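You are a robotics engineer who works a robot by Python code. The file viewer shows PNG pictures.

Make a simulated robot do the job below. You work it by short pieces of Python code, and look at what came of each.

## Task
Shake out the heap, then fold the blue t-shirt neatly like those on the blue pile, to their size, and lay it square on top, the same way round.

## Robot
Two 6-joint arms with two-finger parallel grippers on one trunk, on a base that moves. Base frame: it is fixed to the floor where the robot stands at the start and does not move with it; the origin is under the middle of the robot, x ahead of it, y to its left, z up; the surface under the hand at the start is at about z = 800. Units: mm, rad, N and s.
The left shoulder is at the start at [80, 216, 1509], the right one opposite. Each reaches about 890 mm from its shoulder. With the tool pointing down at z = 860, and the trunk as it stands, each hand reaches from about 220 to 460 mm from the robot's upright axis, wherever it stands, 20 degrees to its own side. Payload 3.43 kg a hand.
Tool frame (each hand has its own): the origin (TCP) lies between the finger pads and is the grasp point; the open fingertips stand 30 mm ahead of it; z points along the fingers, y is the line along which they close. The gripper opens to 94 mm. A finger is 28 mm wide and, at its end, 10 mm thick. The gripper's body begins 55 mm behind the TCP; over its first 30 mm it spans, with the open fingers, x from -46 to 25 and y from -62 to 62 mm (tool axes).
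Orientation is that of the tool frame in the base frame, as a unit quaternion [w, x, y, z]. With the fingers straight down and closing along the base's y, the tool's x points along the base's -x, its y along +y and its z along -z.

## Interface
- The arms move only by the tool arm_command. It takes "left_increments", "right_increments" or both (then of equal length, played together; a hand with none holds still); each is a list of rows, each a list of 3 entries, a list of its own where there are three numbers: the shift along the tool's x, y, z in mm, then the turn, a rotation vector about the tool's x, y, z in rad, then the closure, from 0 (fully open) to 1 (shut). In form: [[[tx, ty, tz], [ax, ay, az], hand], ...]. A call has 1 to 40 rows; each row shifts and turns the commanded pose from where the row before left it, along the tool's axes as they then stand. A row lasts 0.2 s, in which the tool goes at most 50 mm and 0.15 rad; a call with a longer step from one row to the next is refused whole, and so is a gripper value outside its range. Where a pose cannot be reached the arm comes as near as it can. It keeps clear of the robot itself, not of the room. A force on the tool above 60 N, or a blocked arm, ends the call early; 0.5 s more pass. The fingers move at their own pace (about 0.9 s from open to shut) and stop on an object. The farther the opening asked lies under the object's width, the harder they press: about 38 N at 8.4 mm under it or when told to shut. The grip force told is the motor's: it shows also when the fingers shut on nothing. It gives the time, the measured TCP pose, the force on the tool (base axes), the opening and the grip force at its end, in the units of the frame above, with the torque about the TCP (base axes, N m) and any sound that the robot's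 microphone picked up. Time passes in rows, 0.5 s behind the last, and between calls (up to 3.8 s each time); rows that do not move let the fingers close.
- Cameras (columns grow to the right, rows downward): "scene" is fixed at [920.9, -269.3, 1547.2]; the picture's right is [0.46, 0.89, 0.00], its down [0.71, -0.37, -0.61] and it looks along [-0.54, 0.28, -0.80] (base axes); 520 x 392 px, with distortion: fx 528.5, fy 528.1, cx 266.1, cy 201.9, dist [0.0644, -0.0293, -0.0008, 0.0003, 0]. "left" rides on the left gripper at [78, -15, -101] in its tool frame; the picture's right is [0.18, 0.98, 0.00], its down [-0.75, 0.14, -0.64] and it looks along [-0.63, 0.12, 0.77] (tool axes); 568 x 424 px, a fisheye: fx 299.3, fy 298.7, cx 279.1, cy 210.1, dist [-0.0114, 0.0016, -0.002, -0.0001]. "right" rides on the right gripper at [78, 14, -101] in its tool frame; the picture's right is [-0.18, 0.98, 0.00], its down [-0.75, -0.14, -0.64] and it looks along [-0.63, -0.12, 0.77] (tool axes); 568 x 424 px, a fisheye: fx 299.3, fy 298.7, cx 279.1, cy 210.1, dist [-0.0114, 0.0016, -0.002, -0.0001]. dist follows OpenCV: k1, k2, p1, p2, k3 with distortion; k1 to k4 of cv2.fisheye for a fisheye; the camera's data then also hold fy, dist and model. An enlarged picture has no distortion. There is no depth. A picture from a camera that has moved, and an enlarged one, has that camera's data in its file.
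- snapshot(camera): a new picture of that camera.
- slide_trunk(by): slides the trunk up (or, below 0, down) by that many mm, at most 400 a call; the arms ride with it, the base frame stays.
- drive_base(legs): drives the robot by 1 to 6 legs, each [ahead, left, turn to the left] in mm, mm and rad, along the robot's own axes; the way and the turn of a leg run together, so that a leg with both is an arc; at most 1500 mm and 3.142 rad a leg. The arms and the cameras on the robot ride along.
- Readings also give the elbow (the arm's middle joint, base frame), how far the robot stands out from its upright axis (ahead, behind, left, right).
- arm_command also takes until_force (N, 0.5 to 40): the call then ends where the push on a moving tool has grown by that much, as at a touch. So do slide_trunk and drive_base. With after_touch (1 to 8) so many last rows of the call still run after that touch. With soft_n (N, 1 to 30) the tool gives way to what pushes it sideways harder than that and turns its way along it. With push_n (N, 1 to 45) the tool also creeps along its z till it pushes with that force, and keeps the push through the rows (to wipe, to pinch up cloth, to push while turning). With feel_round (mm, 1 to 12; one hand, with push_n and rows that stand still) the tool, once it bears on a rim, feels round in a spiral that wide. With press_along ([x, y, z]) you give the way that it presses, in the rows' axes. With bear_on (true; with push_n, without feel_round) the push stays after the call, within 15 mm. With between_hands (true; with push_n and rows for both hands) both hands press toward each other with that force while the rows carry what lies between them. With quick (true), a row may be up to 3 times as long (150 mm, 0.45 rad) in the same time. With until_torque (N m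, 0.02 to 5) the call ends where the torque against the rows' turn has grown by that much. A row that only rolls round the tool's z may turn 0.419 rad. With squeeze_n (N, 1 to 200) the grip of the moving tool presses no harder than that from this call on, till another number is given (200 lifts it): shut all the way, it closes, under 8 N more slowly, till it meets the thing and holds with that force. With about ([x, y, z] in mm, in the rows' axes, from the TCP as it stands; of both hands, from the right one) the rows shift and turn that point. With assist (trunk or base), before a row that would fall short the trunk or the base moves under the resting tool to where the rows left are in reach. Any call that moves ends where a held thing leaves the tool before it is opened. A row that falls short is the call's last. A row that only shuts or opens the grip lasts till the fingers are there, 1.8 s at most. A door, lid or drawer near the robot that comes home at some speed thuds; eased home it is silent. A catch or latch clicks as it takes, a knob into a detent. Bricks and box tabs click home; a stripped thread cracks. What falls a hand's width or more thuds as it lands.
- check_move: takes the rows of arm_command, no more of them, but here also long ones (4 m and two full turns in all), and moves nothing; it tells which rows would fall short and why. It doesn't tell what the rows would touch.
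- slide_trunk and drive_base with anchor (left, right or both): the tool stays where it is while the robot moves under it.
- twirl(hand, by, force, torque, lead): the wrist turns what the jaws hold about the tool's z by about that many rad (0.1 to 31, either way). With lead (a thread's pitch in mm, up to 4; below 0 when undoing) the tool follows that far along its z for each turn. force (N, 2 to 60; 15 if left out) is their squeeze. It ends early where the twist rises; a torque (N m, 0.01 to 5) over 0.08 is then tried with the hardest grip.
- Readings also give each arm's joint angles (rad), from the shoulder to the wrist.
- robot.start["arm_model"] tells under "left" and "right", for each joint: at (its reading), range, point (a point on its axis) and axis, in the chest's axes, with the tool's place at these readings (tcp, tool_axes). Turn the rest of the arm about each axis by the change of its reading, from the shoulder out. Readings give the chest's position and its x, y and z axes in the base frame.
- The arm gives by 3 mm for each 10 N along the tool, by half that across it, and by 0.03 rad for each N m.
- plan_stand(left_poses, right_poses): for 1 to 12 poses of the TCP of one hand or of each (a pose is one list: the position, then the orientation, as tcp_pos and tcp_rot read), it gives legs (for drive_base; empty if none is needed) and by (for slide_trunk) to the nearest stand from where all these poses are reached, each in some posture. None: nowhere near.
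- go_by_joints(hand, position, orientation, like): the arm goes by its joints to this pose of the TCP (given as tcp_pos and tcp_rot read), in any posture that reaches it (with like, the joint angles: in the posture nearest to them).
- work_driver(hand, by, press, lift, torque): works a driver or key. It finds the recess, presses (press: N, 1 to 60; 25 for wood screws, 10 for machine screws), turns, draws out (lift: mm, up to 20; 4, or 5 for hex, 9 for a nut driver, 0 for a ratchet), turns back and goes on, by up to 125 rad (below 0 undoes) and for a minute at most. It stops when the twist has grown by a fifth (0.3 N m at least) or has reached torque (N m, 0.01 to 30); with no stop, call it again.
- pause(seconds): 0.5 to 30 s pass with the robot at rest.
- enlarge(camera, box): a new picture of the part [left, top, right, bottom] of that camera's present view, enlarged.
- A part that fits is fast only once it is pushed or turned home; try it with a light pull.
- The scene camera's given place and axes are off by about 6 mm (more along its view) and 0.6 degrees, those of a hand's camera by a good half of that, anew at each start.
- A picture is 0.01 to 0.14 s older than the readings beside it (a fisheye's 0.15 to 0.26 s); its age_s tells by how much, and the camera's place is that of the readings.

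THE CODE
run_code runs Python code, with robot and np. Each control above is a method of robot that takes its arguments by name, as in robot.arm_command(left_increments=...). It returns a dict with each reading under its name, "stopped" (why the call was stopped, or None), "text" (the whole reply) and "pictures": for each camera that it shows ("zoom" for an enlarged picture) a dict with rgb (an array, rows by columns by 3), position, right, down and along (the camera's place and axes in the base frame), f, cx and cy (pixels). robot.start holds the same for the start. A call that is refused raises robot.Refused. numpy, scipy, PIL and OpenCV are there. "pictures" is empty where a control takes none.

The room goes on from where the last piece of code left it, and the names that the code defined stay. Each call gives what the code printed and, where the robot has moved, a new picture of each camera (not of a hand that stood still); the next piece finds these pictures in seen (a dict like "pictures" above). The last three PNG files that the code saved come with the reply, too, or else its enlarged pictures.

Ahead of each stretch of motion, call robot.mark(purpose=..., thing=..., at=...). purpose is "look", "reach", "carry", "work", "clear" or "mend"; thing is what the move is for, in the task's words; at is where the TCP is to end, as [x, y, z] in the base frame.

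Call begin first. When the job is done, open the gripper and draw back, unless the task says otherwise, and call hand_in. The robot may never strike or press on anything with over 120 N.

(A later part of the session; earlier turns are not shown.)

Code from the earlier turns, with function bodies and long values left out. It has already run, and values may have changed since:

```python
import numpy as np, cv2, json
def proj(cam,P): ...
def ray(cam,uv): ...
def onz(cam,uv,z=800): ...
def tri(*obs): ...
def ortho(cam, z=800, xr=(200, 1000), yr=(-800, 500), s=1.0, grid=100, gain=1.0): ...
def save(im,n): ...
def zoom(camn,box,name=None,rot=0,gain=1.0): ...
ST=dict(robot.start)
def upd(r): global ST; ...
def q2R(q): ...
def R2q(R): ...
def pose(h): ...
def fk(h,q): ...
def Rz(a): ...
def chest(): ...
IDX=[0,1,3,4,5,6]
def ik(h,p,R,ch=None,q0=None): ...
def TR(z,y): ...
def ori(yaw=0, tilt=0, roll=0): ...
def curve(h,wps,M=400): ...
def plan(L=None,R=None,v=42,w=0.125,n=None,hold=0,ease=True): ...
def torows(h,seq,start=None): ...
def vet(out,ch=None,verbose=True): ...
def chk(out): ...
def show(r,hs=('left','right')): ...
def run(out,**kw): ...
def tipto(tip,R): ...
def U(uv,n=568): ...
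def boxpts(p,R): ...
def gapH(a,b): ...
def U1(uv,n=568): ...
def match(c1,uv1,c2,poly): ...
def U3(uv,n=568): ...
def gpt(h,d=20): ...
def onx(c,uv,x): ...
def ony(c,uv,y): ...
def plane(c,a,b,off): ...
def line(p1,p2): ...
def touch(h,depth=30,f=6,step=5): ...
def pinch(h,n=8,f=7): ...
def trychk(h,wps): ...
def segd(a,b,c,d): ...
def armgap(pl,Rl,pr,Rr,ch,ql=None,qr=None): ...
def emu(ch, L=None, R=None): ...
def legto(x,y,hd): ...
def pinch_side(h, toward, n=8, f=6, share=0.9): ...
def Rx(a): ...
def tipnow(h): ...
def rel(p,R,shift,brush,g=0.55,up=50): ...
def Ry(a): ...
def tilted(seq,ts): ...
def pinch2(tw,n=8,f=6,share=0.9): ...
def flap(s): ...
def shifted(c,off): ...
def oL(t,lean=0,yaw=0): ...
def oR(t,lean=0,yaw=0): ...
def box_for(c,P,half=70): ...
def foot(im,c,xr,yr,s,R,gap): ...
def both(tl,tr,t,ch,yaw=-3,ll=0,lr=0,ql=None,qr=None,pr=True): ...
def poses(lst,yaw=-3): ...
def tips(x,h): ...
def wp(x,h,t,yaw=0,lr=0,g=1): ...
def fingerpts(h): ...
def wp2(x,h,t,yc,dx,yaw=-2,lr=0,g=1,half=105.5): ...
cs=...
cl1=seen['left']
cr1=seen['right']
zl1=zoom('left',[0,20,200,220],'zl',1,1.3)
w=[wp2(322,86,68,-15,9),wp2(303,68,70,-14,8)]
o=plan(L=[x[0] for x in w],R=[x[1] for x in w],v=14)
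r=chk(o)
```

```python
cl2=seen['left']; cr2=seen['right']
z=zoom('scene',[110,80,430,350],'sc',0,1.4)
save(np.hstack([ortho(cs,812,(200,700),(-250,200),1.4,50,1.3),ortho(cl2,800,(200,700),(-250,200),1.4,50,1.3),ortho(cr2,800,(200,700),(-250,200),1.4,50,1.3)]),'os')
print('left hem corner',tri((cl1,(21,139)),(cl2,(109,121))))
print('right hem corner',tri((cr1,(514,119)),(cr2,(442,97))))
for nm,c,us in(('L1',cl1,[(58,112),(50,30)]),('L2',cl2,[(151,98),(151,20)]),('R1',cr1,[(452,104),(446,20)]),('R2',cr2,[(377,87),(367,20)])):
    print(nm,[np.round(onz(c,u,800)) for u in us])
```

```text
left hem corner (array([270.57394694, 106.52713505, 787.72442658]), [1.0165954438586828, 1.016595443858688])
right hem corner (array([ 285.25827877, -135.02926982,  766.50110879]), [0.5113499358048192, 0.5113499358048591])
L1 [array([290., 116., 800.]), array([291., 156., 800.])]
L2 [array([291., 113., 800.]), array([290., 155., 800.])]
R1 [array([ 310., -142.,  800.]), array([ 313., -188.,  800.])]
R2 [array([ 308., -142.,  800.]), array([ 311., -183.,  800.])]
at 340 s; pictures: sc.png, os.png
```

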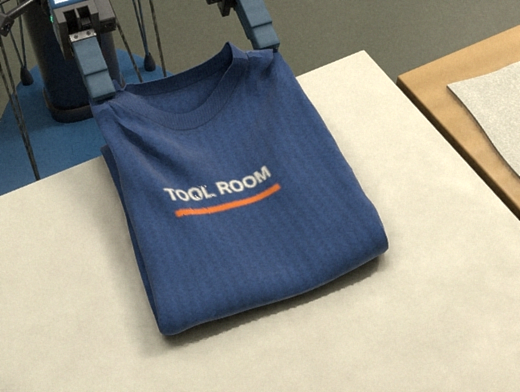

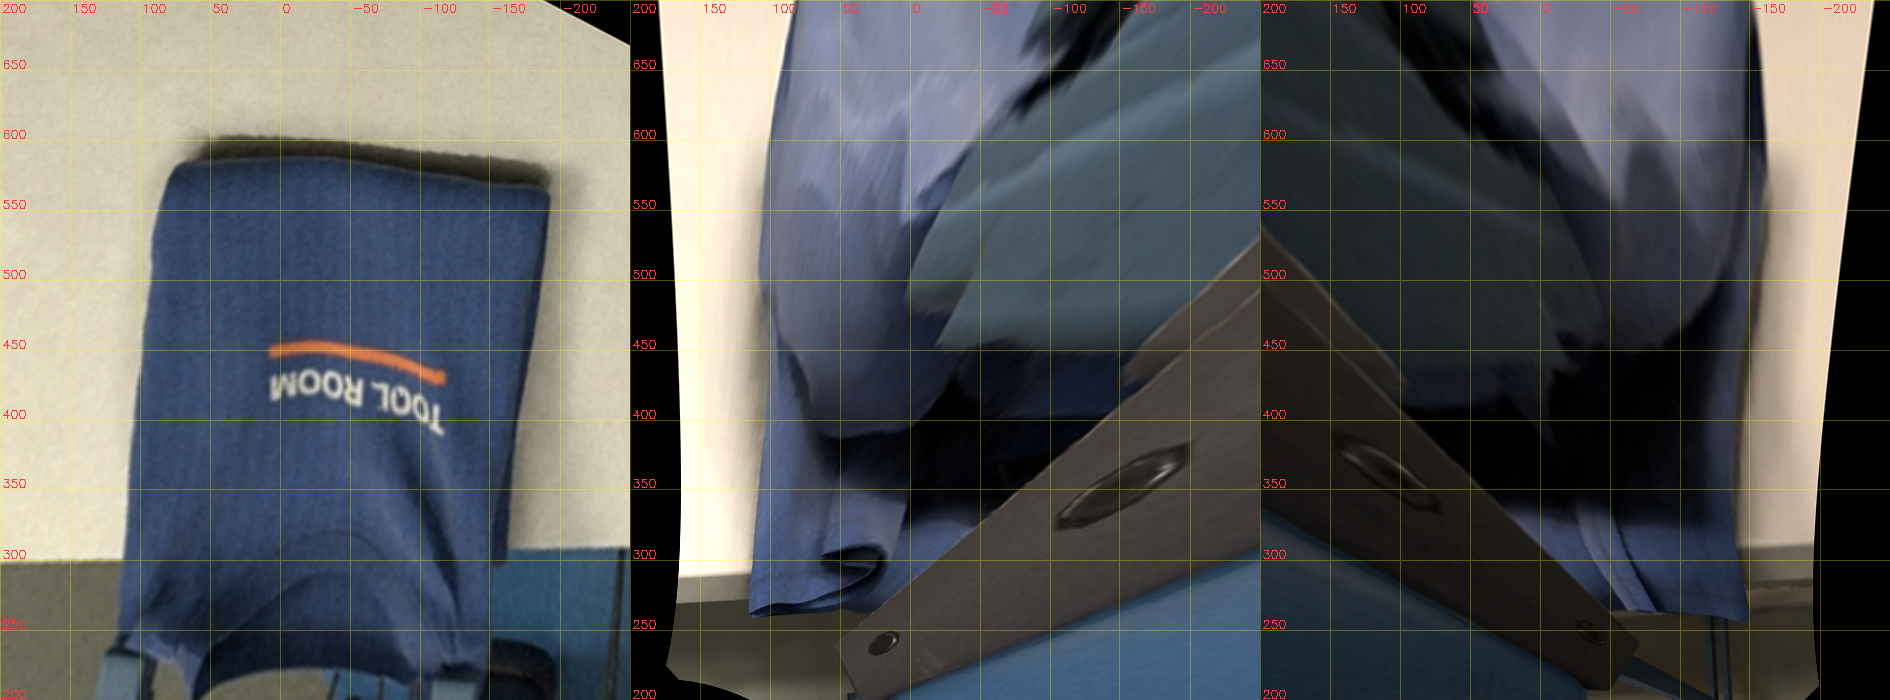

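```python
def tp(h,tip,t,g,yaw=-2,lean=0):
    A=(oL if h=='left' else oR)(t,lean,yaw); return (tipto(tip,A),A,g)
tL=np.array([294.5,92,827.]); tR=np.array([286,-119,823.])
o=plan(L=[tp('left',(297,91.5,848),74,1),tp('left',tL,78,1)],R=[tp('right',(288.5,-119.5,846),74,1),tp('right',tR,78,1)],v=14)
for h,t0 in(('left',tL),('right',tR)):
    for (dx,dz,t) in[(1,7,78),(3,17,78),(-2,26,79),(-14,28,80),(-28,27,81),(-38,24,82),(-42,21,83)]:
        o[h].append(tp(h,t0+[dx,0,dz],t,0.36))
vet(o); r=chk(o)
if 'every row' in r['text']:
    r=run(o); print(tipnow('left'),tipnow('right'))
    cs=robot.snapshot(camera='scene')['pictures']['scene']
    z=zoom('scene',[110,80,430,350],'sc',0,1.4)
    save(ortho(cs,820,(200,700),(-250,200),1.6,50,1.3),'os')
```

```text
left rows 14 ik err 0.0 dq 0.21 elbow zmin 950 q [-0.41 -0.61  0.    1.99 -1.69 -0.4   0.18] elbow [-258.  229.  971.]
right rows 14 ik err 0.0 dq 0.10 elbow zmin 934 q [-0.98 -0.41  0.    1.87 -1.49 -0.98  0.04] elbow [-169. -366.  942.]
check: every row is in reach
stopped: None clock 342.9
  left [223.1, 93.6, 851.6] F [-1.0, -1.9, -0.4] gap 60.5 grip 0.1
  right [214.6, -117.5, 847.4] F [1.0, 1.5, 2.3] gap 60.5 grip 0.0
[252.87334883  92.68104506 848.03584212] [ 244.3854151  -118.48276705  843.95569803]
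at 343 s; pictures: scene, right, left, sc.png, os.png
```

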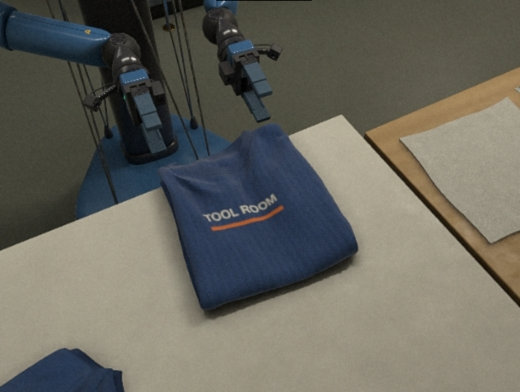

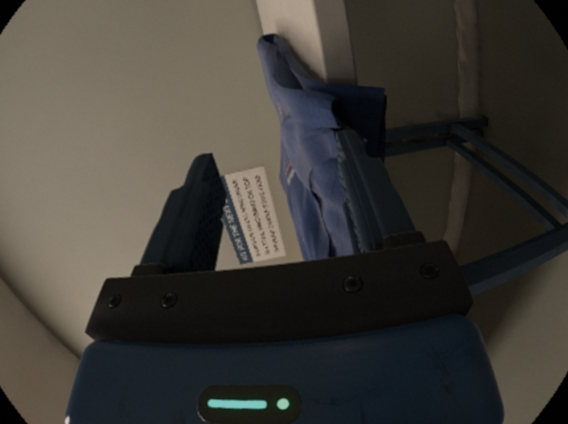

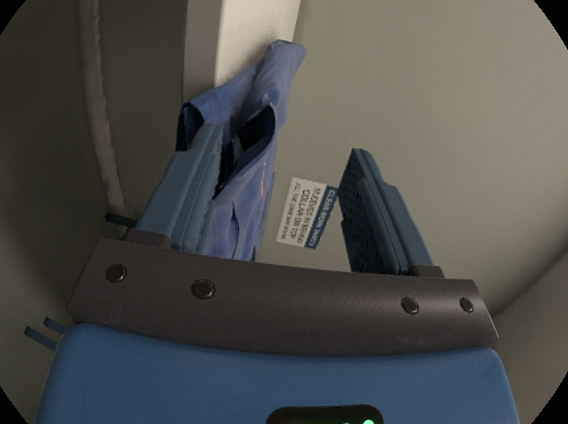

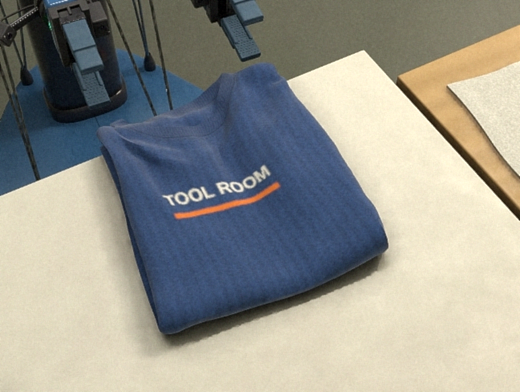

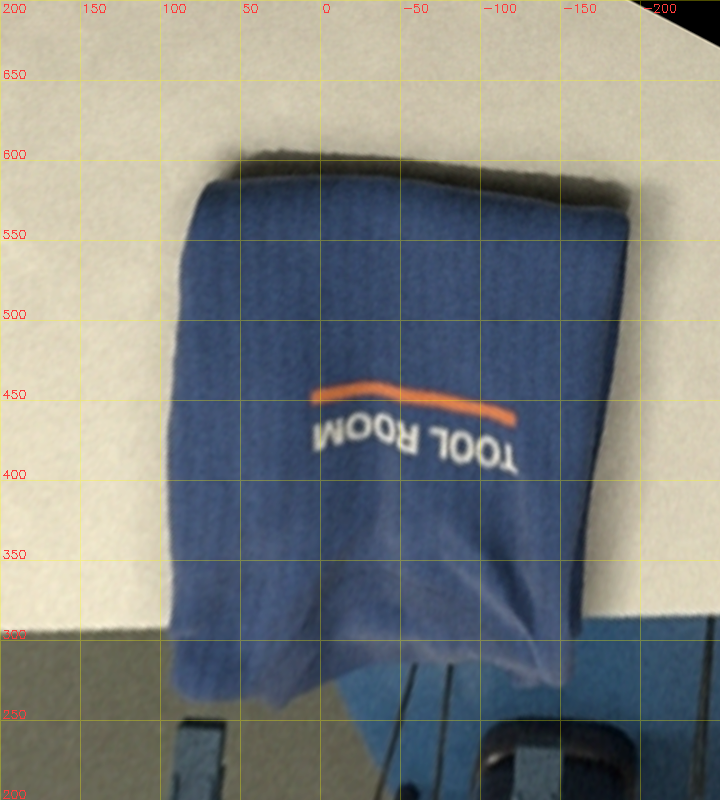

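```python
cl3=seen['left']; cr3=seen['right']
zl3=zoom('left',[140,30,360,250],'zl',1,1.5); zr3=zoom('right',[210,30,430,250],'zr',3,2.0)
print(cl3['position'],cr3['position'])
```

```text
[123.1 174.3 849.2] [ 110.  -192.6  844.6]
at 343 s; pictures: zl.png, zr.png
```

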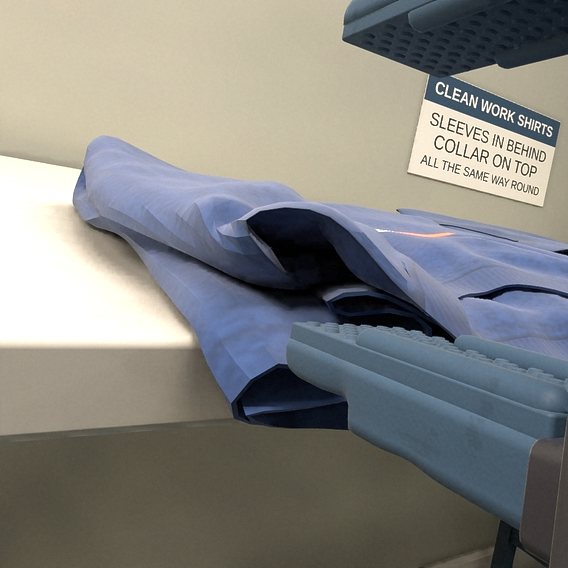

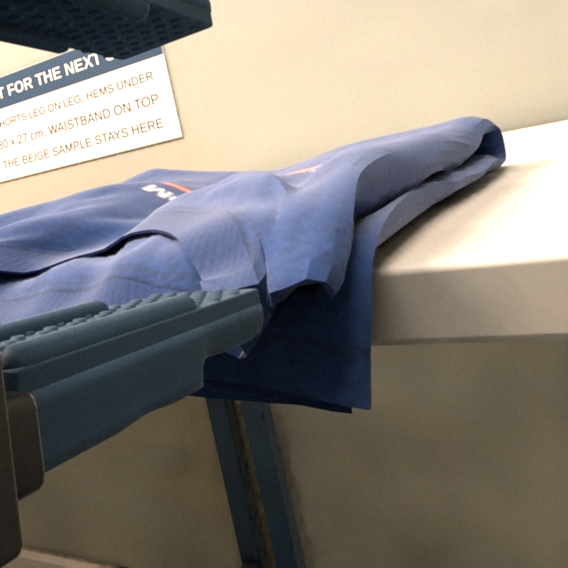

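```python
def ony(c,uv,y):
    d=ray(c,uv); return c['position']+d*(y-c['position'][1])/d[1]
print('L hem',np.round(ony(zl3,U1((233,410)),106)),np.round(tri((zl3,U1((233,408))),(cl2,(109,121)))[0]),tri((zl3,U1((233,408))),(cl2,(109,121)))[1])
for nm,u,ys in[('hem flap top',(278,365),(95,85)),('hem bottom',(345,428),(80,70)),('collar corner',(245,218),(115,108)),('collar top',(300,205),(100,90)),('flap under',(290,285),(80,60)),('edge in',(440,310),(55,45))]:
    print('L',nm,[np.round(ony(zl3,U1(u),y)) for y in ys])
print('L table edge',np.round(onz(zl3,U1((195,347)),800)),np.round(onz(zl3,U1((10,345)),800)), 'under',np.round(ony(zl3,U1((10,435)),onz(zl3,U1((10,345)),800)[1])))
print('R hem',tri((zr3,U3((370,408))),(cr2,(442,97))))
for nm,u,ys in[('collar corner',(332,292),(-138,-132)),('collar edge',(275,295),(-120,-110)),('neck pt',(245,355),(-105,-90)),('hem in',(205,395),(-90,-80))]:
    print('R',nm,[np.round(ony(zr3,U3(u),y)) for y in ys])
print('R table edge',np.round(onz(zr3,U3((380,272)),800)),np.round(onz(zr3,U3((560,258)),800)),'under',np.round(ony(zr3,U3((560,335)),onz(zr3,U3((560,258)),800)[1])))
def t2s(P):  # told frame -> scene frame
    P=np.array(P,float); return Rz(-2.4)@(P-[693,-30,0])+[684,-63,0]
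def s2t(P):
    P=np.array(P,float); return Rz(2.4)@(P-[684,-63,0])+[693,-30,0]
def camt(c):
    d=dict(c); d['position']=s2t(c['position'])
    for k in('right','down','along'): d[k]=Rz(2.4)@c[k]
    return d
zs=zoom('scene',[140,90,320,225],None)
im=np.clip(zs['rgb']*1.5,0,255).astype(np.uint8); zt=camt(zs)
for h in('left','right'):
    for q in fingerpts(h):
        u=proj(zt,q); cv2.circle(im,(int(u[0]),int(u[1])),2,(255,0,0),-1)
for q in[(291,113,800),(290,155,800),(309,-142,800),(312,-185,800)]:
    u=proj(zt,q); cv2.circle(im,(int(u[0]),int(u[1])),2,(0,255,0),-1)
save(cv2.resize(im,None,fx=2,fy=2,interpolation=cv2.INTER_CUBIC),'sc')
```

```text
L hem [277. 106. 788.] [267. 109. 792.] [1.1253933731781949, 1.1253933731781487]
L hem flap top [array([280.,  95., 798.]), array([300.,  85., 792.])]
L hem bottom [array([264.,  80., 786.]), array([279.,  70., 780.])]
L collar corner [array([274., 115., 837.]), array([292., 108., 835.])]
L collar top [array([278., 100., 842.]), array([299.,  90., 841.])]
L flap under [array([314.,  80., 814.]), array([354.,  60., 806.])]
L edge in [array([266.,  55., 820.]), array([278.,  45., 817.])]
L table edge [289. 115. 800.] [287. 154. 800.] under [261. 154. 791.]
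R hem (array([ 283.67981953, -136.83571066,  768.21017897]), [0.5051910561181663, 0.5051910561181832])
R collar corner [array([ 273., -138.,  804.]), array([ 291., -132.,  799.])]
R collar edge [array([ 278., -120.,  802.]), array([ 302., -110.,  797.])]
R neck pt [array([ 281., -105.,  784.]), array([311., -90., 774.])]
R hem in [array([278., -90., 772.]), array([294., -80., 765.])]
R table edge [ 308. -142.  800.] [ 307. -186.  800.] under [ 232. -186.  804.]
at 343 s; pictures: sc.png
```

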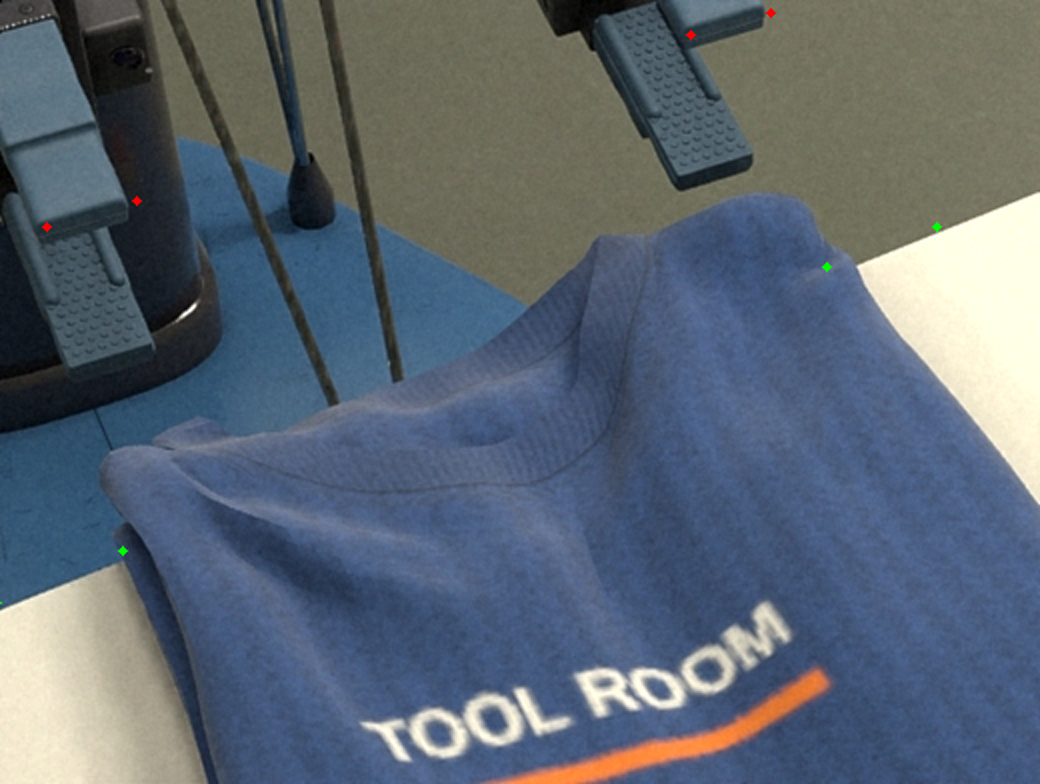

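```python
# pile in the scene ("real") frame
AX=np.array([0.175,-0.9846,0]); LT=np.array([0.9846,0.175,0]); PC=np.array([674.5,-360,0])
def laypose(s,z,t,off=0,half=104,skew=0,yaw=-80,PC=PC):
    out=[]
    for h,sg in(('left',1),('right',-1)):
        A=(oL if h=='left' else oR)(t,0,yaw+off)
        tip=PC+AX*(s-sg*skew/2)+LT*half*sg+[0,0,z]; out.append((tipto(tip,A),A))
    return out
def score(ch,off,path,verbose=False):
    ql=np.array([-0.3,0.5,0,1.6,0.5,-1.3,-1.57]); qr=np.array([0.6,0.5,0,1.6,0.9,-1.3,-1.2]); worst=0;gmin=1e9;ez=1e9;m5=0;m3=9
    for s,z,t in path:
        (pl,Rl),(pr,Rr)=laypose(s,z,t,off)
        ql,e1,A=ik('left',pl,Rl,ch,ql); qr,e2,B=ik('right',pr,Rr,ch,qr)
        a=[A[1],A[3],A[5],np.array(pl)]; b=[B[1],B[3],B[5],np.array(pr)]
        g=min(segd(a[i],a[i+1],b[j],b[j+1]) for i in range(3) for j in range(3))
        worst=max(worst,e1,e2); gmin=min(gmin,g); ez=min(ez,A[3][2],B[3][2]); m5=max(m5,abs(ql[5]),abs(qr[5])); m3=min(m3,ql[3],qr[3])
        if verbose: print((s,z,t),round(e1,1),round(e2,1),'gap',round(g),np.round(ql[IDX],2),np.round(A[3]),np.round(qr[IDX],2),np.round(B[3]))
    return round(worst,1),round(gmin),round(ez),round(m5,2),round(m3,2)
path=[(260,1170,45),(130,990,58),(20,855,68),(-40,875,68)]
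print(score((100,-265,1250,-45),0,path,True))
print(score((120,-265,1250,-25),0,path,True))
```

```text
(260, 1170, 45) 0.0 4.7 gap 173 [ 0.28  1.05  1.45  0.62 -1.88 -2.08] [ 601. -329. 1103.] [-0.79  1.12  1.28 -0.89 -2.01 -0.73] [ 346. -471. 1125.]
(130, 990, 58) 0.0 0.0 gap 131 [ 0.56  0.47  1.78  0.9  -1.65 -2.37] [ 501. -213.  944.] [-1.07  0.76  1.25 -1.09 -1.89 -0.33] [ 269. -396. 1013.]
(20, 855, 68) 0.0 0.0 gap 36 [ 0.84  0.22  1.58  1.17 -1.55 -2.88] [ 425. -163.  905.] [-1.28  0.91  0.4  -1.11 -1.76  0.36] [ 276. -326. 1058.]
(-40, 875, 68) 0.0 5.5 gap 40 [ 0.97  0.22  1.65  1.21 -1.69 -2.87] [ 423. -147.  905.] [-1.38  1.04  0.22 -1.06 -1.79  0.46] [ 279. -289. 1099.]
(5.5, 36, 905, np.float64(2.01), np.float64(0.22))
(260, 1170, 45) 0.0 42.2 gap 153 [-0.14  1.18  1.13  0.55 -1.7  -2.14] [ 577. -293. 1148.] [-0.51  0.85  1.8  -1.1  -2.01 -0.97] [ 396. -471. 1038.]
(130, 990, 58) 0.0 7.4 gap 133 [ 0.1   0.57  1.6   0.83 -1.53 -2.37] [ 498. -179.  966.] [-0.82  0.52  1.68 -1.2  -2.01 -0.48] [ 297. -415.  954.]
(20, 855, 68) 0.0 0.4 gap 59 [ 0.34  0.3   1.47  1.13 -1.4  -2.85] [ 425. -117.  915.] [-1.05  0.53  1.11 -1.18 -2.01  0.1 ] [ 277. -369.  957.]
(-40, 875, 68) 0.0 21.8 gap 46 [ 0.47  0.27  1.58  1.16 -1.55 -2.83] [417. -99. 911.] [-1.15  0.6   1.04 -1.18 -2.01  0.14] [ 278. -340.  972.]
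(42.2, 46, 911, np.float64(2.01), np.float64(1.04))
at 343 s; pictures: none, as the robot has not moved
```

```python
import time, itertools
t0=time.time(); res=[]
path2=[(260,1170,45),(20,855,66),(-35,872,66)]
for off in(0,20,35):
  for hd in(-65,-50,-35,-20):
    for y in(-160,-260,-360):
      for zt in(1230,1330,1430):
        if time.time()-t0>100: break
        s=score((115,y,zt,hd),off,path2); res.append((off,hd,y,zt,*map(float,s)))
print(len(res),time.time()-t0)
for off in(0,20,35):
    g=[x for x in res if x[0]==off]; g.sort(key=lambda x:-(min(x[5],150)-3*x[4]))
    for x in g[:8]: print(x)
```

```text
108 15.234899520874023
(0, -50, -160, 1230, 0.0, 72.0, 879.0, 1.91, 1.01)
(0, -35, -160, 1330, 0.0, 69.0, 985.0, 1.95, 0.89)
(0, -20, -160, 1330, 8.6, 87.0, 1000.0, 2.01, 0.22)
(0, -35, -160, 1230, 10.8, 84.0, 888.0, 2.01, 0.91)
(0, -50, -160, 1330, 0.0, 44.0, 975.0, 1.82, 0.43)
(0, -65, -160, 1230, 0.0, 39.0, 876.0, 1.92, 0.72)
(0, -50, -260, 1230, 3.7, 41.0, 880.0, 2.01, 0.56)
(0, -20, -160, 1230, 31.7, 93.0, 900.0, 2.01, 0.22)
(20, -20, -160, 1330, 0.0, 101.0, 974.0, 2.0, 0.65)
(20, -35, -160, 1230, 4.3, 103.0, 872.0, 2.01, 1.11)
(20, -50, -160, 1230, 0.0, 88.0, 867.0, 1.88, 1.42)
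(20, -35, -160, 1430, 6.0, 106.0, 1072.0, 1.7, 0.81)
(20, -35, -160, 1330, 0.0, 87.0, 970.0, 1.88, 1.17)
(20, -20, -160, 1430, 13.0, 122.0, 1081.0, 1.78, 0.55)
(20, -50, -160, 1430, 6.8, 88.0, 1067.0, 1.58, 0.22)
(20, -50, -160, 1330, 0.0, 60.0, 966.0, 1.75, 1.09)
(35, -20, -160, 1430, 0.0, 136.0, 1068.0, 1.73, 0.62)
(35, -35, -160, 1430, 0.0, 123.0, 1068.0, 1.64, 1.1)
(35, -20, -160, 1330, 0.0, 122.0, 967.0, 1.98, 0.71)
(35, -35, -160, 1330, 0.0, 110.0, 966.0, 1.86, 1.2)
(35, -35, -160, 1230, 4.6, 123.0, 868.0, 2.01, 1.14)
(35, -50, -160, 1230, 0.0, 105.0, 866.0, 1.87, 1.46)
(35, -50, -160, 1430, 0.0, 104.0, 1066.0, 1.52, 0.86)
(35, -20, -260, 1430, 0.0, 99.0, 1071.0, 1.82, 1.05)
at 343 s; pictures: none, as the robot has not moved
```

```python
def laypose(s,z,t,off=(0,0),half=104,skew=0,yaw=-80,PC=PC):
    out=[]
    for (h,sg),of in zip((('left',1),('right',-1)),off):
        A=(oL if h=='left' else oR)(t,0,yaw+of)
        tip=PC+AX*(s-sg*skew/2)+LT*half*sg+[0,0,z]; out.append((tipto(tip,A),A))
    return out
t0=time.time(); res=[]
for tt in(56,):
 path2=[(260,1170,42),(20,855,tt),(-30,885,tt)]
 for off in((0,0),(0,25),(15,15),(15,30)):
  for hd in(-55,-40,-25):
    for x,y in((115,-160),(60,-100),(0,-40),(-40,-100)):
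      for zt in(1260,1340,1420,1500):
        s=score((x,y,zt,hd),off,path2); res.append((off,tt,hd,x,y,zt,*map(float,s)))
print(len(res),time.time()-t0)
for off in((0,0),(0,25),(15,15),(15,30)):
    g=[x for x in res if x[0]==off]; g.sort(key=lambda x:-(min(x[7],170)-3*x[6]))
    for x in g[:7]: print(x)
```

```text
192 35.31132388114929
((0, 0), 56, -40, 115, -160, 1260, 3.3, 94.0, 918.0, 2.01, 1.03)
((0, 0), 56, -55, 115, -160, 1260, 0.0, 83.0, 910.0, 1.86, 0.96)
((0, 0), 56, -40, 115, -160, 1340, 0.0, 73.0, 993.0, 1.93, 0.95)
((0, 0), 56, -25, 115, -160, 1340, 8.2, 89.0, 1011.0, 2.01, 0.38)
((0, 0), 56, -25, 115, -160, 1420, 11.9, 100.0, 1096.0, 1.92, 0.22)
((0, 0), 56, -40, 115, -160, 1420, 6.1, 81.0, 1075.0, 1.81, 0.22)
((0, 0), 56, -55, 115, -160, 1340, 0.0, 50.0, 985.0, 1.78, 0.53)
((0, 25), 56, -25, 115, -160, 1340, 0.0, 139.0, 984.0, 1.98, 0.38)
((0, 25), 56, -40, 115, -160, 1260, 0.0, 136.0, 918.0, 1.98, 1.03)
((0, 25), 56, -55, 60, -100, 1260, 0.0, 135.0, 930.0, 1.56, 0.79)
((0, 25), 56, -40, 115, -160, 1340, 0.0, 118.0, 993.0, 1.86, 1.07)
((0, 25), 56, -25, 115, -160, 1420, 11.9, 153.0, 1067.0, 1.81, 0.22)
((0, 25), 56, -55, 60, -100, 1340, 0.0, 116.0, 1005.0, 1.47, 0.84)
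((0, 25), 56, -40, 115, -160, 1420, 6.1, 126.0, 1075.0, 1.71, 1.04)
((15, 15), 56, -40, 115, -160, 1260, 0.0, 106.0, 906.0, 1.99, 1.17)
((15, 15), 56, -25, 115, -160, 1420, 0.0, 105.0, 1076.0, 1.85, 0.69)
((15, 15), 56, -40, 60, -100, 1260, 3.2, 114.0, 927.0, 1.79, 0.22)
((15, 15), 56, -55, 60, -100, 1260, 0.0, 102.0, 914.0, 1.55, 0.75)
((15, 15), 56, -40, 60, -100, 1340, 0.0, 102.0, 1002.0, 1.69, 0.32)
((15, 15), 56, -40, 60, -100, 1420, 2.6, 109.0, 1085.0, 1.56, 0.22)
((15, 15), 56, -25, 115, -160, 1340, 0.0, 101.0, 993.0, 2.0, 0.74)
((15, 30), 56, -25, 115, -160, 1420, 0.0, 145.0, 1063.0, 1.8, 0.69)
((15, 30), 56, -40, 60, -100, 1260, 3.2, 154.0, 927.0, 1.77, 0.22)
((15, 30), 56, -40, 115, -160, 1260, 0.0, 143.0, 906.0, 1.98, 1.17)
((15, 30), 56, -40, 60, -100, 1340, 0.0, 142.0, 1002.0, 1.66, 0.32)
((15, 30), 56, -40, 60, -100, 1420, 2.6, 149.0, 1085.0, 1.51, 0.22)
((15, 30), 56, -25, 115, -160, 1340, 0.0, 140.0, 981.0, 1.98, 0.74)
((15, 30), 56, -55, 60, -100, 1260, 0.0, 139.0, 914.0, 1.56, 0.98)
at 343 s; pictures: none, as the robot has not moved
```

```python
def emupath(ch,off,tt):
    D=Rz(ch[3]); c=np.array(ch[:3]); 
    # a neutral hanging pose in front of the chest first, then the lay path
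    L=[];R=[]
    A=oL(50,0,ch[3]+off[0]);B=oR(50,0,ch[3]+off[1])
    L.append((c+D@[600,104,-120],A)); R.append((c+D@[600,-104,-120],B))
    for s,z,t in[(260,1220,42),(260,1160,42),(140,1000,50),(60,900,tt),(20,852,tt),(-10,880,tt),(-35,900,tt),(-35,980,tt-5)]:
        a,b=laypose(s,z,t,off); L.append(a);R.append(b)
    return emu(ch,L,R)
for off,ch,tt in[((0,0),(110,-155,1260,-45),56),((0,28),(100,-145,1270,-47),58),((0,28),(100,-145,1270,-47),66),((8,30),(85,-125,1280,-47),60),((8,30),(85,-125,1280,-47),68)]:
    print(off,ch,tt,score(ch,off,[(260,1220,42),(260,1160,42),(20,852,tt),(-35,900,tt)]))
    print('   ',emupath(ch,off,tt))
```

```text
(0, 0) (110, -155, 1260, -45) 56 (0.0, 95, 917, np.float64(1.99), np.float64(1.05))
    right hand would fall short: row 5, 6, 7, 8, 9 (row 5: the arm would meet the robot's body; short by 5.0 mm and 0.0 rad; no clear posture reaches the last pose from here; it does with the base -71.0 mm ahead and 71.0 to the left; with assist the robot looks for a place from which the rows are in reach)
(0, 28) (100, -145, 1270, -47) 58 (0.0, 127, 927, np.float64(1.9), np.float64(1.01))
    right hand would fall short: row 6, 7, 8, 9 (row 6: the arm would meet the robot's body; short by 44.0 mm and 0.0 rad; no clear posture reaches the last pose from here; it does with the base -71.0 mm ahead and 71.0 to the left; it does with the tool turned by [0.262, 0.349, 0.297] rad about the base axes; with assist the robot looks for a place from which the rows are in reach)
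(0, 28) (100, -145, 1270, -47) 66 (0.0, 114, 923, np.float64(1.9), np.float64(1.01))
    right hand would fall short: row 6, 7, 8, 9 (row 6: the arm would meet the robot's body; short by 65.0 mm and 0.0 rad; no clear posture reaches the last pose from here; it does with the base -71.0 mm ahead and 71.0 to the left; with assist the robot looks for a place from which the rows are in reach)
(8, 30) (85, -125, 1280, -47) 60 (0.0, 141, 933, np.float64(1.82), np.float64(0.94))
    right hand would fall short: row 6, 7, 8, 9 (row 6: the arm would meet the robot's body; short by 10.0 mm and 0.0 rad; no clear posture reaches the last pose from here; it does with the base 0.0 mm ahead and 100.0 to the left; it does with the tool turned by [0.035, 0.524, 0.0] rad about the base axes; with assist the robot looks for a place from which the rows are in reach)
(8, 30) (85, -125, 1280, -47) 68 (0.0, 129, 929, np.float64(1.82), np.float64(0.94))
    right hand would fall short: row 6, 7, 8, 9 (row 6: the arm would meet the robot's body; short by 30.0 mm and 0.0 rad; no clear posture reaches the last pose from here; it does with the base -71.0 mm ahead and 71.0 to the left; it does with the tool turned by [0.192, 0.349, 0.332] rad about the base axes; with assist the robot looks for a place from which the rows are in reach)
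at 343 s; pictures: scene
```

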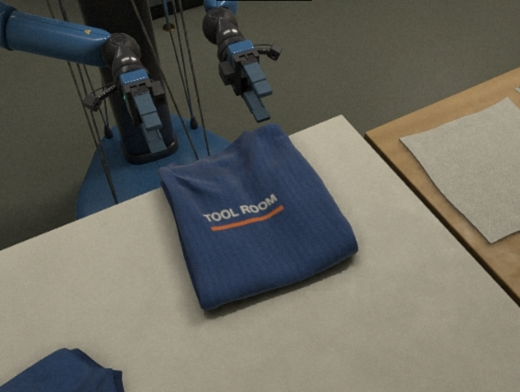

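```python
t0=time.time(); cand=[]
tt=58
for off in((0,0),(0,15),(0,28),(12,12),(12,28)):
  for hd in(-65,-55,-45,-35,-25):
    for x,y in((115,-160),(85,-125),(55,-95),(20,-60)):
      for zt in(1250,1320,1400):
        s=score((x,y,zt,hd),off,[(260,1170,42),(20,852,tt),(-30,890,tt)])
        if s[0]<1 and s[1]>80: cand.append((off,(x,y,zt,hd),tuple(map(float,s))))
print(len(cand),time.time()-t0)
```

```text
75 44.14601802825928
at 343 s; pictures: none, as the robot has not moved
```

```python
t0=time.time(); good=[]
for off,ch,s in cand:
    if time.time()-t0>110: print('time'); break
    tx=emupath(ch,off,58)
    if 'every row' in tx: good.append((off,ch,s)); print('OK',off,ch,s)
print(len(good),time.time()-t0)
```

```text
OK (12, 12) (85, -125, 1250, -35) (0.0, 113.0, 914.0, 1.95, 0.51)
OK (12, 12) (85, -125, 1320, -35) (0.0, 99.0, 978.0, 1.86, 0.61)
OK (12, 12) (85, -125, 1400, -35) (0.0, 100.0, 1059.0, 1.74, 0.58)
OK (12, 12) (115, -160, 1400, -25) (0.0, 99.0, 1057.0, 1.9, 0.67)
OK (12, 28) (85, -125, 1250, -35) (0.0, 154.0, 909.0, 1.94, 0.51)
OK (12, 28) (85, -125, 1320, -35) (0.0, 140.0, 976.0, 1.83, 0.61)
OK (12, 28) (85, -125, 1400, -35) (0.0, 141.0, 1059.0, 1.69, 0.58)
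OK (12, 28) (115, -160, 1400, -25) (0.0, 140.0, 1044.0, 1.85, 0.67)
8 17.879872798919678
at 343 s; pictures: scene
```

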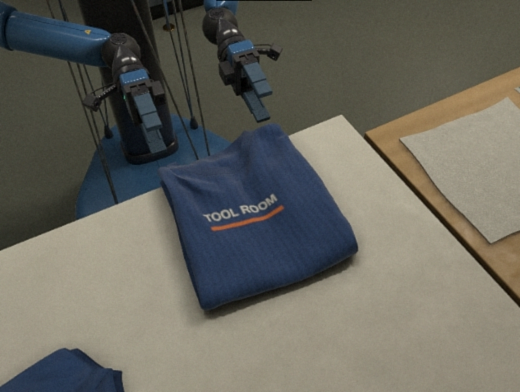

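```python
def emupath(ch,off,tt,tf=62):
    D=Rz(ch[3]); c=np.array(ch[:3]); L=[];R=[]
    A=oL(55,0,ch[3]+off[0]);B=oR(55,0,ch[3]+off[1])
    L.append((c+D@[600,104,-120],A)); R.append((c+D@[600,-104,-120],B))
    for s,z,t in[(290,1210,tf),(290,1150,tf),(150,1010,tf),(60,900,tt),(20,852,tt),(-10,880,tt),(-30,895,tt),(-30,970,tt-5)]:
        a,b=laypose(s,z,t,off); L.append(a);R.append(b)
    return emu(ch,L,R)
t0=time.time()
for off in((16,24),):
  for zt in(1290,1370):
    print('off',off,'trunk',zt)
    for hd in(-45,-38,-31,-24):
        row=''
        for x,y in((125,-190),(115,-160),(85,-160),(85,-125),(55,-125),(55,-95),(25,-95)):
            tx=emupath((x,y,zt,hd),off,60)
            row+=('  ok ' if 'every row' in tx else '  '+('L' if 'left hand would' in tx else '-')+('R' if 'right hand would' in tx else '-')+' ')
        print(hd,row)
print(time.time()-t0)
```

```text
off (16, 24) trunk 1290
-45   -R   -R   -R   -R   -R   -R   -R 
-38   -R   -R   -R   -R   -R   ok   L- 
-31   -R   -R   -R   ok   ok   L-   L- 
-24   -R   ok   ok   L-   L-   L-   L- 
off (16, 24) trunk 1370
-45   -R   -R   -R   -R   -R   -R   -R 
-38   -R   -R   -R   -R   -R   ok   L- 
-31   -R   -R   -R   ok   L-   L-   L- 
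-24   -R   ok   ok   L-   L-   L-   L- 
10.358293294906616
at 343 s; pictures: scene
```

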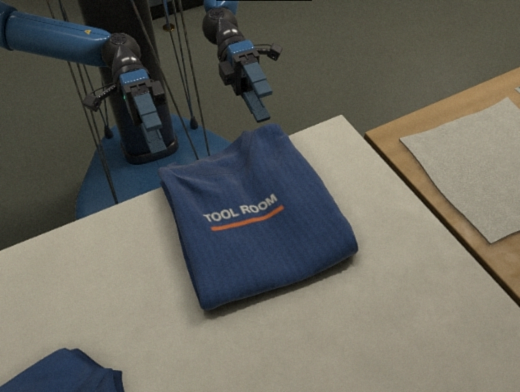

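```python
t0=time.time()
XY=((125,-240),(125,-200),(115,-160),(85,-160),(85,-125),(55,-125),(55,-95),(25,-95))
print(XY)
for off in((22,12),(22,22),(28,28)):
  for zt in(1310,):
    print('off',off,'trunk',zt)
    for hd in(-38,-31,-24,-17,-10):
        row=''
        for x,y in XY:
            tx=emupath((x,y,zt,hd),off,58)
            row+=('  ok ' if 'every row' in tx else '  '+('L' if 'left hand would' in tx else '-')+('R' if 'right hand would' in tx else '-')+' ')
        print(hd,row)
print(emupath((115,-160,1310,-31),(22,22),58))
print(emupath((85,-125,1310,-17),(22,22),58))
print(time.time()-t0)
```

```text
((125, -240), (125, -200), (115, -160), (85, -160), (85, -125), (55, -125), (55, -95), (25, -95))
off (22, 12) trunk 1310
-38   -R   -R   -R   -R   -R   -R   ok   L- 
-31   -R   -R   -R   -R   ok   ok   L-   L- 
-24   -R   LR   ok   ok   ok   L-   L-   L- 
-17   LR   -R   ok   ok   L-   L-   L-   L- 
-10   LR   -R   LR   L-   L-   L-   L-   L- 
off (22, 22) trunk 1310
-38   -R   -R   -R   -R   -R   ok   ok   L- 
-31   -R   -R   -R   ok   ok   ok   L-   L- 
-24   -R   -R   ok   ok   ok   L-   L-   L- 
-17   -R   ok   ok   ok   L-   L-   L-   L- 
-10   -R   ok   L-   L-   L-   L-   L-   L- 
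off (28, 28) trunk 1310
-38   -R   -R   -R   -R   -R   ok   ok   ok 
-31   -R   -R   -R   ok   ok   ok   L-   L- 
-24   -R   -R   ok   ok   ok   L-   L-   L- 
-17   -R   ok   ok   ok   L-   L-   L-   L- 
-10   ok   ok   L-   L-   L-   L-   L-   L- 
right hand would fall short: row 8, 9 (row 8: the arm would meet the robot's body; short by 19.0 mm and 0.0 rad; no clear posture reaches the last pose from here; it does with the base 0.0 mm ahead and 100.0 to the left; it does with the tool turned by [0.122, 0.227, 0.0] rad about the base axes; with assist the robot looks for a place from which the rows are in reach)
left hand would fall short: row 2, 3 (row 2: the arm is stretched; short by 25.0 mm and 0.07 rad; another posture of the arm reaches the last pose; with assist the robot looks for a place from which the rows are in reach)
21.481775760650635
at 343 s; pictures: scene
```

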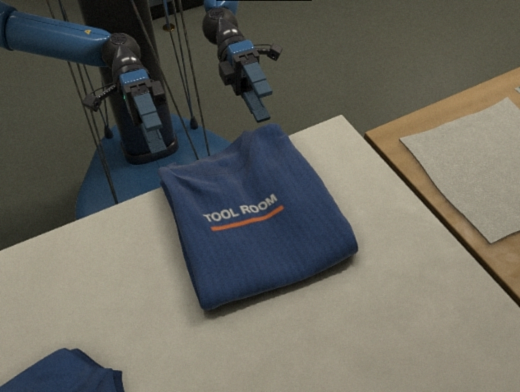

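```python
YW=19.5
def lowf(h,x,y,zl,gap,t=88,yaw=YW):
    A=(oL if h=='left' else oR)(t,0,yaw); up=A[:,1]*np.sign(A[2,1])
    tip=np.array([x,y,zl])+up*gap/2
    return (tipto(tip,A),A,float(np.clip(1-gap/94,0,1)))
Lw=[lowf('left',251,86,797,74,86,9),lowf('left',252,81,774,86,88,17),lowf('left',265,83,770,88),lowf('left',283,89,771,88)]
Rw=[lowf('right',246,-127,787,74,86,9),lowf('right',251,-132,760,86,88,17),lowf('right',270,-128,754,88),lowf('right',296,-119,755,88)]
o=plan(L=Lw,R=Rw,v=22,w=0.09)
vet(o); r=chk(o)
print(gapH(o['left'][-1][:2]+('left',),o['right'][-1][:2]+('right',)) if False else '')
if 'every row' in r['text']:
    robot.mark(purpose='reach',thing='collar end of the folded blue t-shirt, all layers',at=[float(x) for x in Lw[-1][0]])
    r=run(o); print(tipnow('left'),tipnow('right'))
    zl4=zoom('left',[160,30,400,270],'zl',1,1.6); zr4=zoom('right',[170,30,410,270],'zr',3,2.0)
```

```text
left rows 9 ik err 0.0 dq 0.19 elbow zmin 935 q [-0.71 -0.33  0.    1.66 -1.66 -1.07  0.26] elbow [-161.  210.  935.]
right rows 9 ik err 0.4 dq 0.42 elbow zmin 938 q [-0.43 -0.36  0.    1.63 -2.86 -0.28  1.3 ] elbow [-191. -314.  938.]
check: every row is in reach

stopped: None clock 345.5
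  left [256.7, 79.5, 815.7] F [-0.8, -3.3, 0.0] gap 87.4 grip 0.1
  right [269.2, -128.7, 800.0] F [-1.7, -0.9, 0.6] gap 87.7 grip 0.0
[285.03310333  89.31987604 814.80262026] [ 297.47585586 -118.74005172  798.87066144]
at 346 s; pictures: scene, right, left, zl.png, zr.png
```

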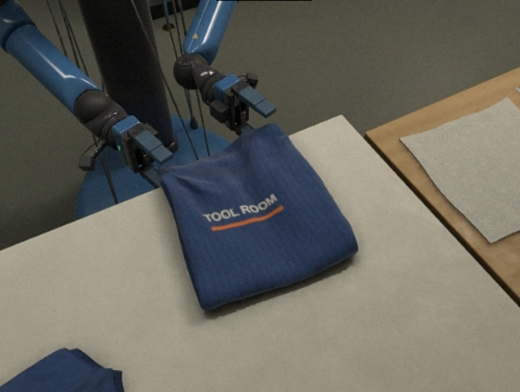

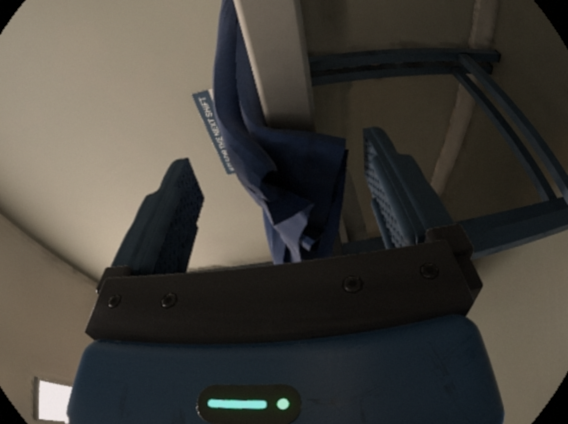

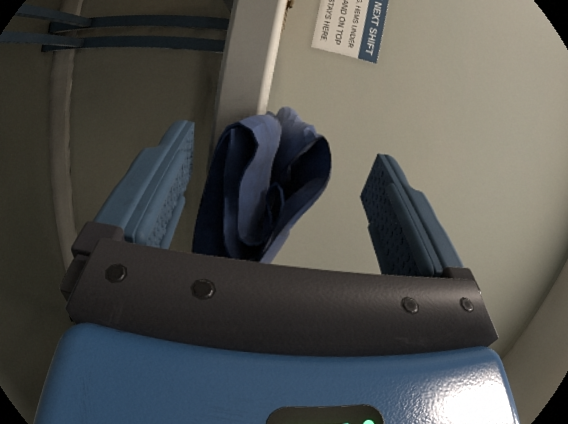

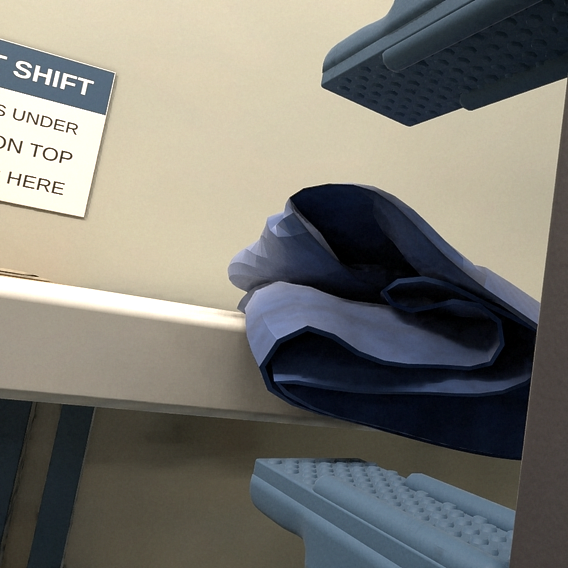

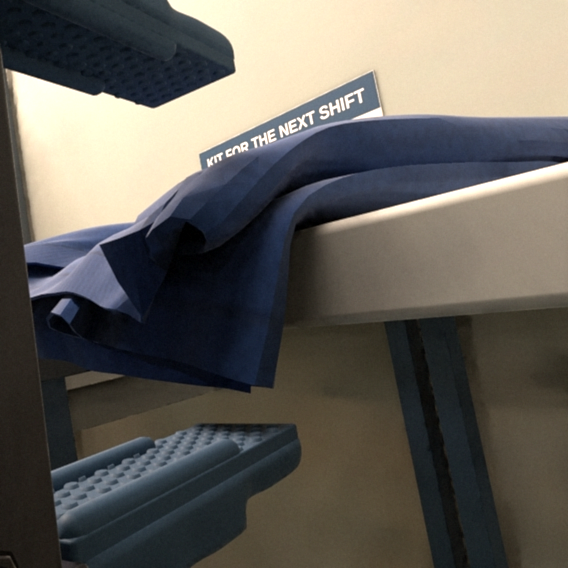

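```python
print(ST['right_joint angles'],ST['left_joint angles'])
def T(a,b): 
    p,e=tri(a,b); return np.round(p),round(e[0],1)
print('L hem corner',T((zl4,U1((263,368))),(zl3,U1((233,405)))))
print('L hem flap top',T((zl4,U1((306,329))),(zl3,U1((278,365)))))
print('L collar corner',T((zl4,U1((290,198))),(zl3,U1((247,218)))))
print('L collar top',match(zl4,U1((340,184)),zl3,[U1(u) for u in[(255,212),(300,203),(350,215),(400,260)]]))
print('L collar edge',match(zl4,U1((420,222)),zl3,[U1(u) for u in[(300,203),(350,215),(400,260),(450,310)]]))
print('L flap edge',match(zl4,U1((335,255)),zl3,[U1(u) for u in[(247,220),(270,255),(290,280)]]))
print('R hem corner',T((zr4,U3((274,386))),(zr3,U3((370,408)))))
print('R collar corner',T((zr4,U3((207,248))),(zr3,U3((332,292)))))
print('R neck',T((zr4,U3((140,321))),(zr3,U3((243,357)))))
print('R collar edge',match(zr4,U3((160,245)),zr3,[U3(u) for u in[(332,285),(305,280),(275,295),(262,310)]]))
```

```text
[-0.435, -0.361, 0.0, 1.628, -2.855, -0.276, 1.299] [-0.703, -0.335, 0.0, 1.66, -1.674, -1.066, 0.264]
L hem corner (array([272., 108., 791.]), 0.6)
L hem flap top (array([269., 100., 802.]), 0.2)
L collar corner (array([292., 107., 835.]), 0.2)
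L collar top (array([289.3,  95.1, 841.8]), 0.0, array([364., 298.]))
L collar edge (array([294.8,  69.1, 837.8]), 0.0, array([340., 364.]))
L flap edge (array([352.3,  82.5, 829.4]), 0.7, array([346., 248.]))
R hem corner (array([ 294., -134.,  765.]), 0.8)
R collar corner (array([ 283., -134.,  800.]), 1.1)
R neck (array([ 278., -106.,  785.]), 0.1)
R collar edge (array([ 278.8, -120.5,  802.6]), 0.0, array([294., 290.]))
at 346 s; pictures: none, as the robot has not moved
```

```python
def onx(c,uv,x):
    d=ray(c,uv); return c['position']+d*(x-c['position'][0])/d[0]
print('R top',np.round(onx(zr4,U3((320,228)),308.5),1),'under',np.round(onx(zr4,U3((320,325)),308.5),1),np.round(onx(zr4,U3((550,310)),311),1))
print('L top',np.round(onx(zl4,U1((200,308)),290),1),'under',np.round(onx(zl4,U1((200,415)),290),1))
print('R edge by two views',match(zr4,U3((305,230)),zr3,[U3(u) for u in[(340,274),(380,272),(560,258)]]),match(zr4,U3((305,326)),zr3,[U3(u) for u in[(340,346),(380,344),(560,335)]]))
print(zl4['position'],zr4['position'])
```

```text
R top [ 308.5 -144.3  799.8] under [ 308.5 -138.6  777. ] [ 311.  -186.9  776.4]
L top [290.  123.6 802.7] under [290.  118.7 776.7]
R edge by two views (array([ 307.7, -140.3,  800.1]), 0.0, array([272., 193.])) (array([ 310.8, -131.7,  776.7]), 0.0, array([345., 202.]))
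[135.1 119.8 804.2] [ 199.1 -236.4  789. ]
at 346 s; pictures: none, as the robot has not moved
```

```python
def cen(h,x,y,zc,gap,t=88,yaw=YW):
    A=(oL if h=='left' else oR)(t,0,yaw); return (tipto((x,y,zc),A),A,float(np.clip(1-gap/94,0,1)))
Ls=[cen('left',284,89,820,74),cen('left',283.5,89,827,60,87),cen('left',283,89,835,46,86),cen('left',283,89,841,46,85),cen('left',284,89,843.5,46,84),cen('left',287,89,843.5,46,84),
    cen('left',293,89.5,843.5,46,84),cen('left',300,90,843.5,46,84),cen('left',307,90.5,843.5,46,84),cen('left',313,91,843.5,46,84),cen('left',316,91,843.5,46,84),cen('left',316,91,843.5,46,84)]
Rs=[cen('right',305,-117,802,88,88,18.5),cen('right',312,-116,808,88,88,17.5),cen('right',313.5,-116,814.5,88,88,17.5),cen('right',308,-117,815.5,88,88,17.5),cen('right',302,-118,815.5,88,88,17.5),cen('right',299,-119,815.5,88,88,17.5),
    cen('right',298.5,-119,815.5,88,88,17.5),cen('right',298,-119,815.5,76,88,17.5),cen('right',298,-119,816,64,88,17.5),cen('right',298,-119,818,52,88,17.5),cen('right',298,-119,821,40,88,17.5),cen('right',298,-119,823,40,88,17.5)]
o={'left':Ls,'right':Rs}
vet(o); r=chk(o)
if 'every row' in r['text']:
    r=run(o); print(tipnow('left'),tipnow('right'),ST['right_joint angles'])
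    zl5=zoom('left',[160,30,400,270],'zl',1,1.6); zr5=zoom('right',[170,30,410,270],'zr',3,2.0)
    zs=zoom('scene',[140,90,320,225],'sc',0,1.5)
```

```text
left rows 12 ik err 0.0 dq 0.05 elbow zmin 933 q [-0.61 -0.3   0.    1.79 -1.5  -0.97  0.03] elbow [-157.  198.  933.]
right rows 12 ik err 0.0 dq 0.13 elbow zmin 935 q [-0.47 -0.38  0.    1.72 -2.49 -0.24  0.94] elbow [-197. -321.  940.]
check: every row is in reach
stopped: None clock 348.2
  left [287.1, 81.6, 846.8] F [-1.1, -1.0, -1.1] gap 46.5 grip 0.0
  right [269.2, -128.0, 823.8] F [0.3, 0.4, -1.3] gap 40.3 grip 0.0
[315.1889404   91.63269514 843.58185525] [ 297.8114975  -119.04549485  822.7049894 ] [-0.473, -0.382, 0.0, 1.724, -2.471, -0.243, 0.922]
at 348 s; pictures: scene, right, left, zl.png, zr.png, sc.png
```

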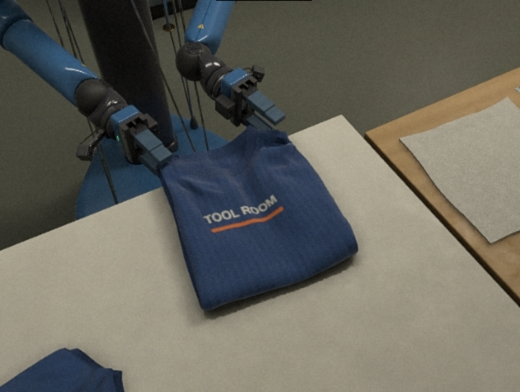

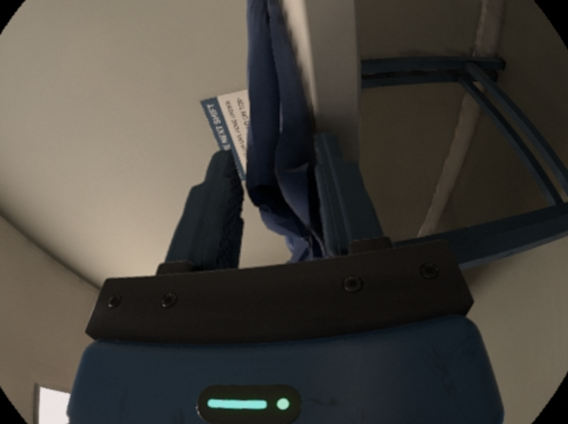

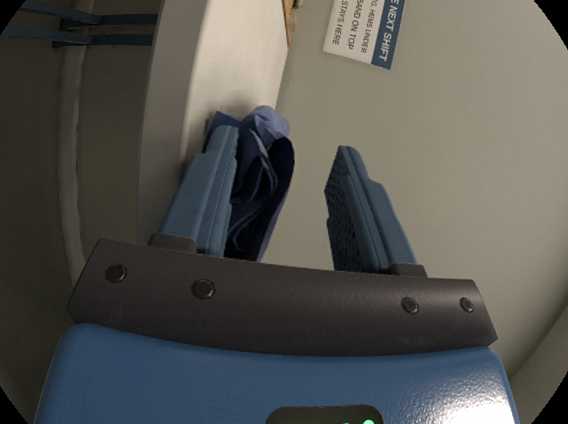

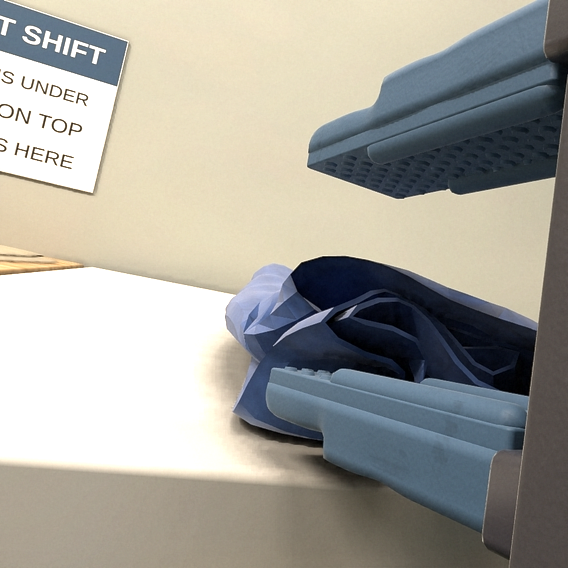

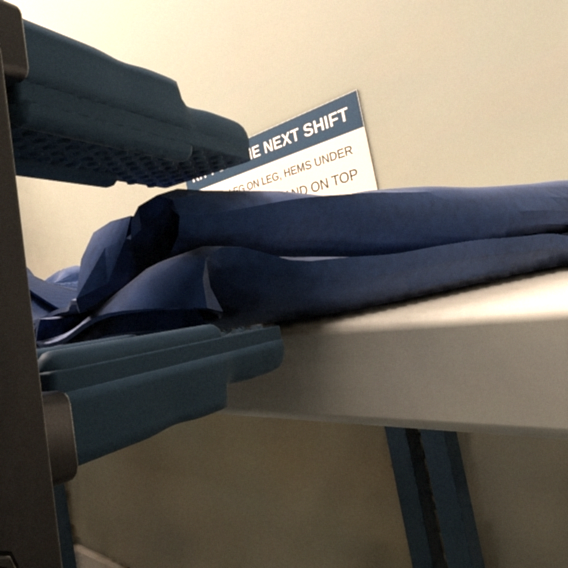

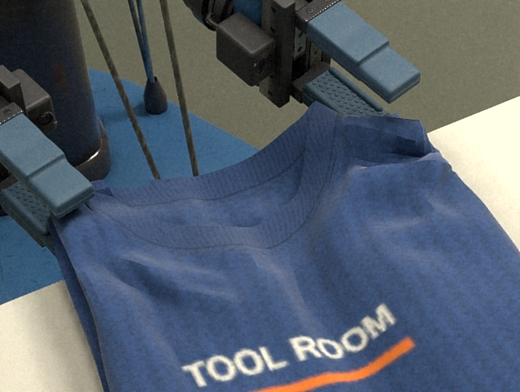

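```python
zl6=zoom('left',[180,90,330,240],'zl',1,2.6)
zs6=zoom('scene',[225,105,305,165],None); save(cv2.resize(np.clip(zs6['rgb']*1.7,0,255).astype(np.uint8),None,fx=1.6,fy=1.6,interpolation=cv2.INTER_CUBIC),'sc')
save(ortho(camt(zoom('scene',[140,90,380,330],None)),825,(220,620),(-180,140),2.2,20,1.5),'os')
print(zl6['position'])
```

```text
[164.7 120.4 842.9]
at 348 s; pictures: zl.png, sc.png, os.png
```

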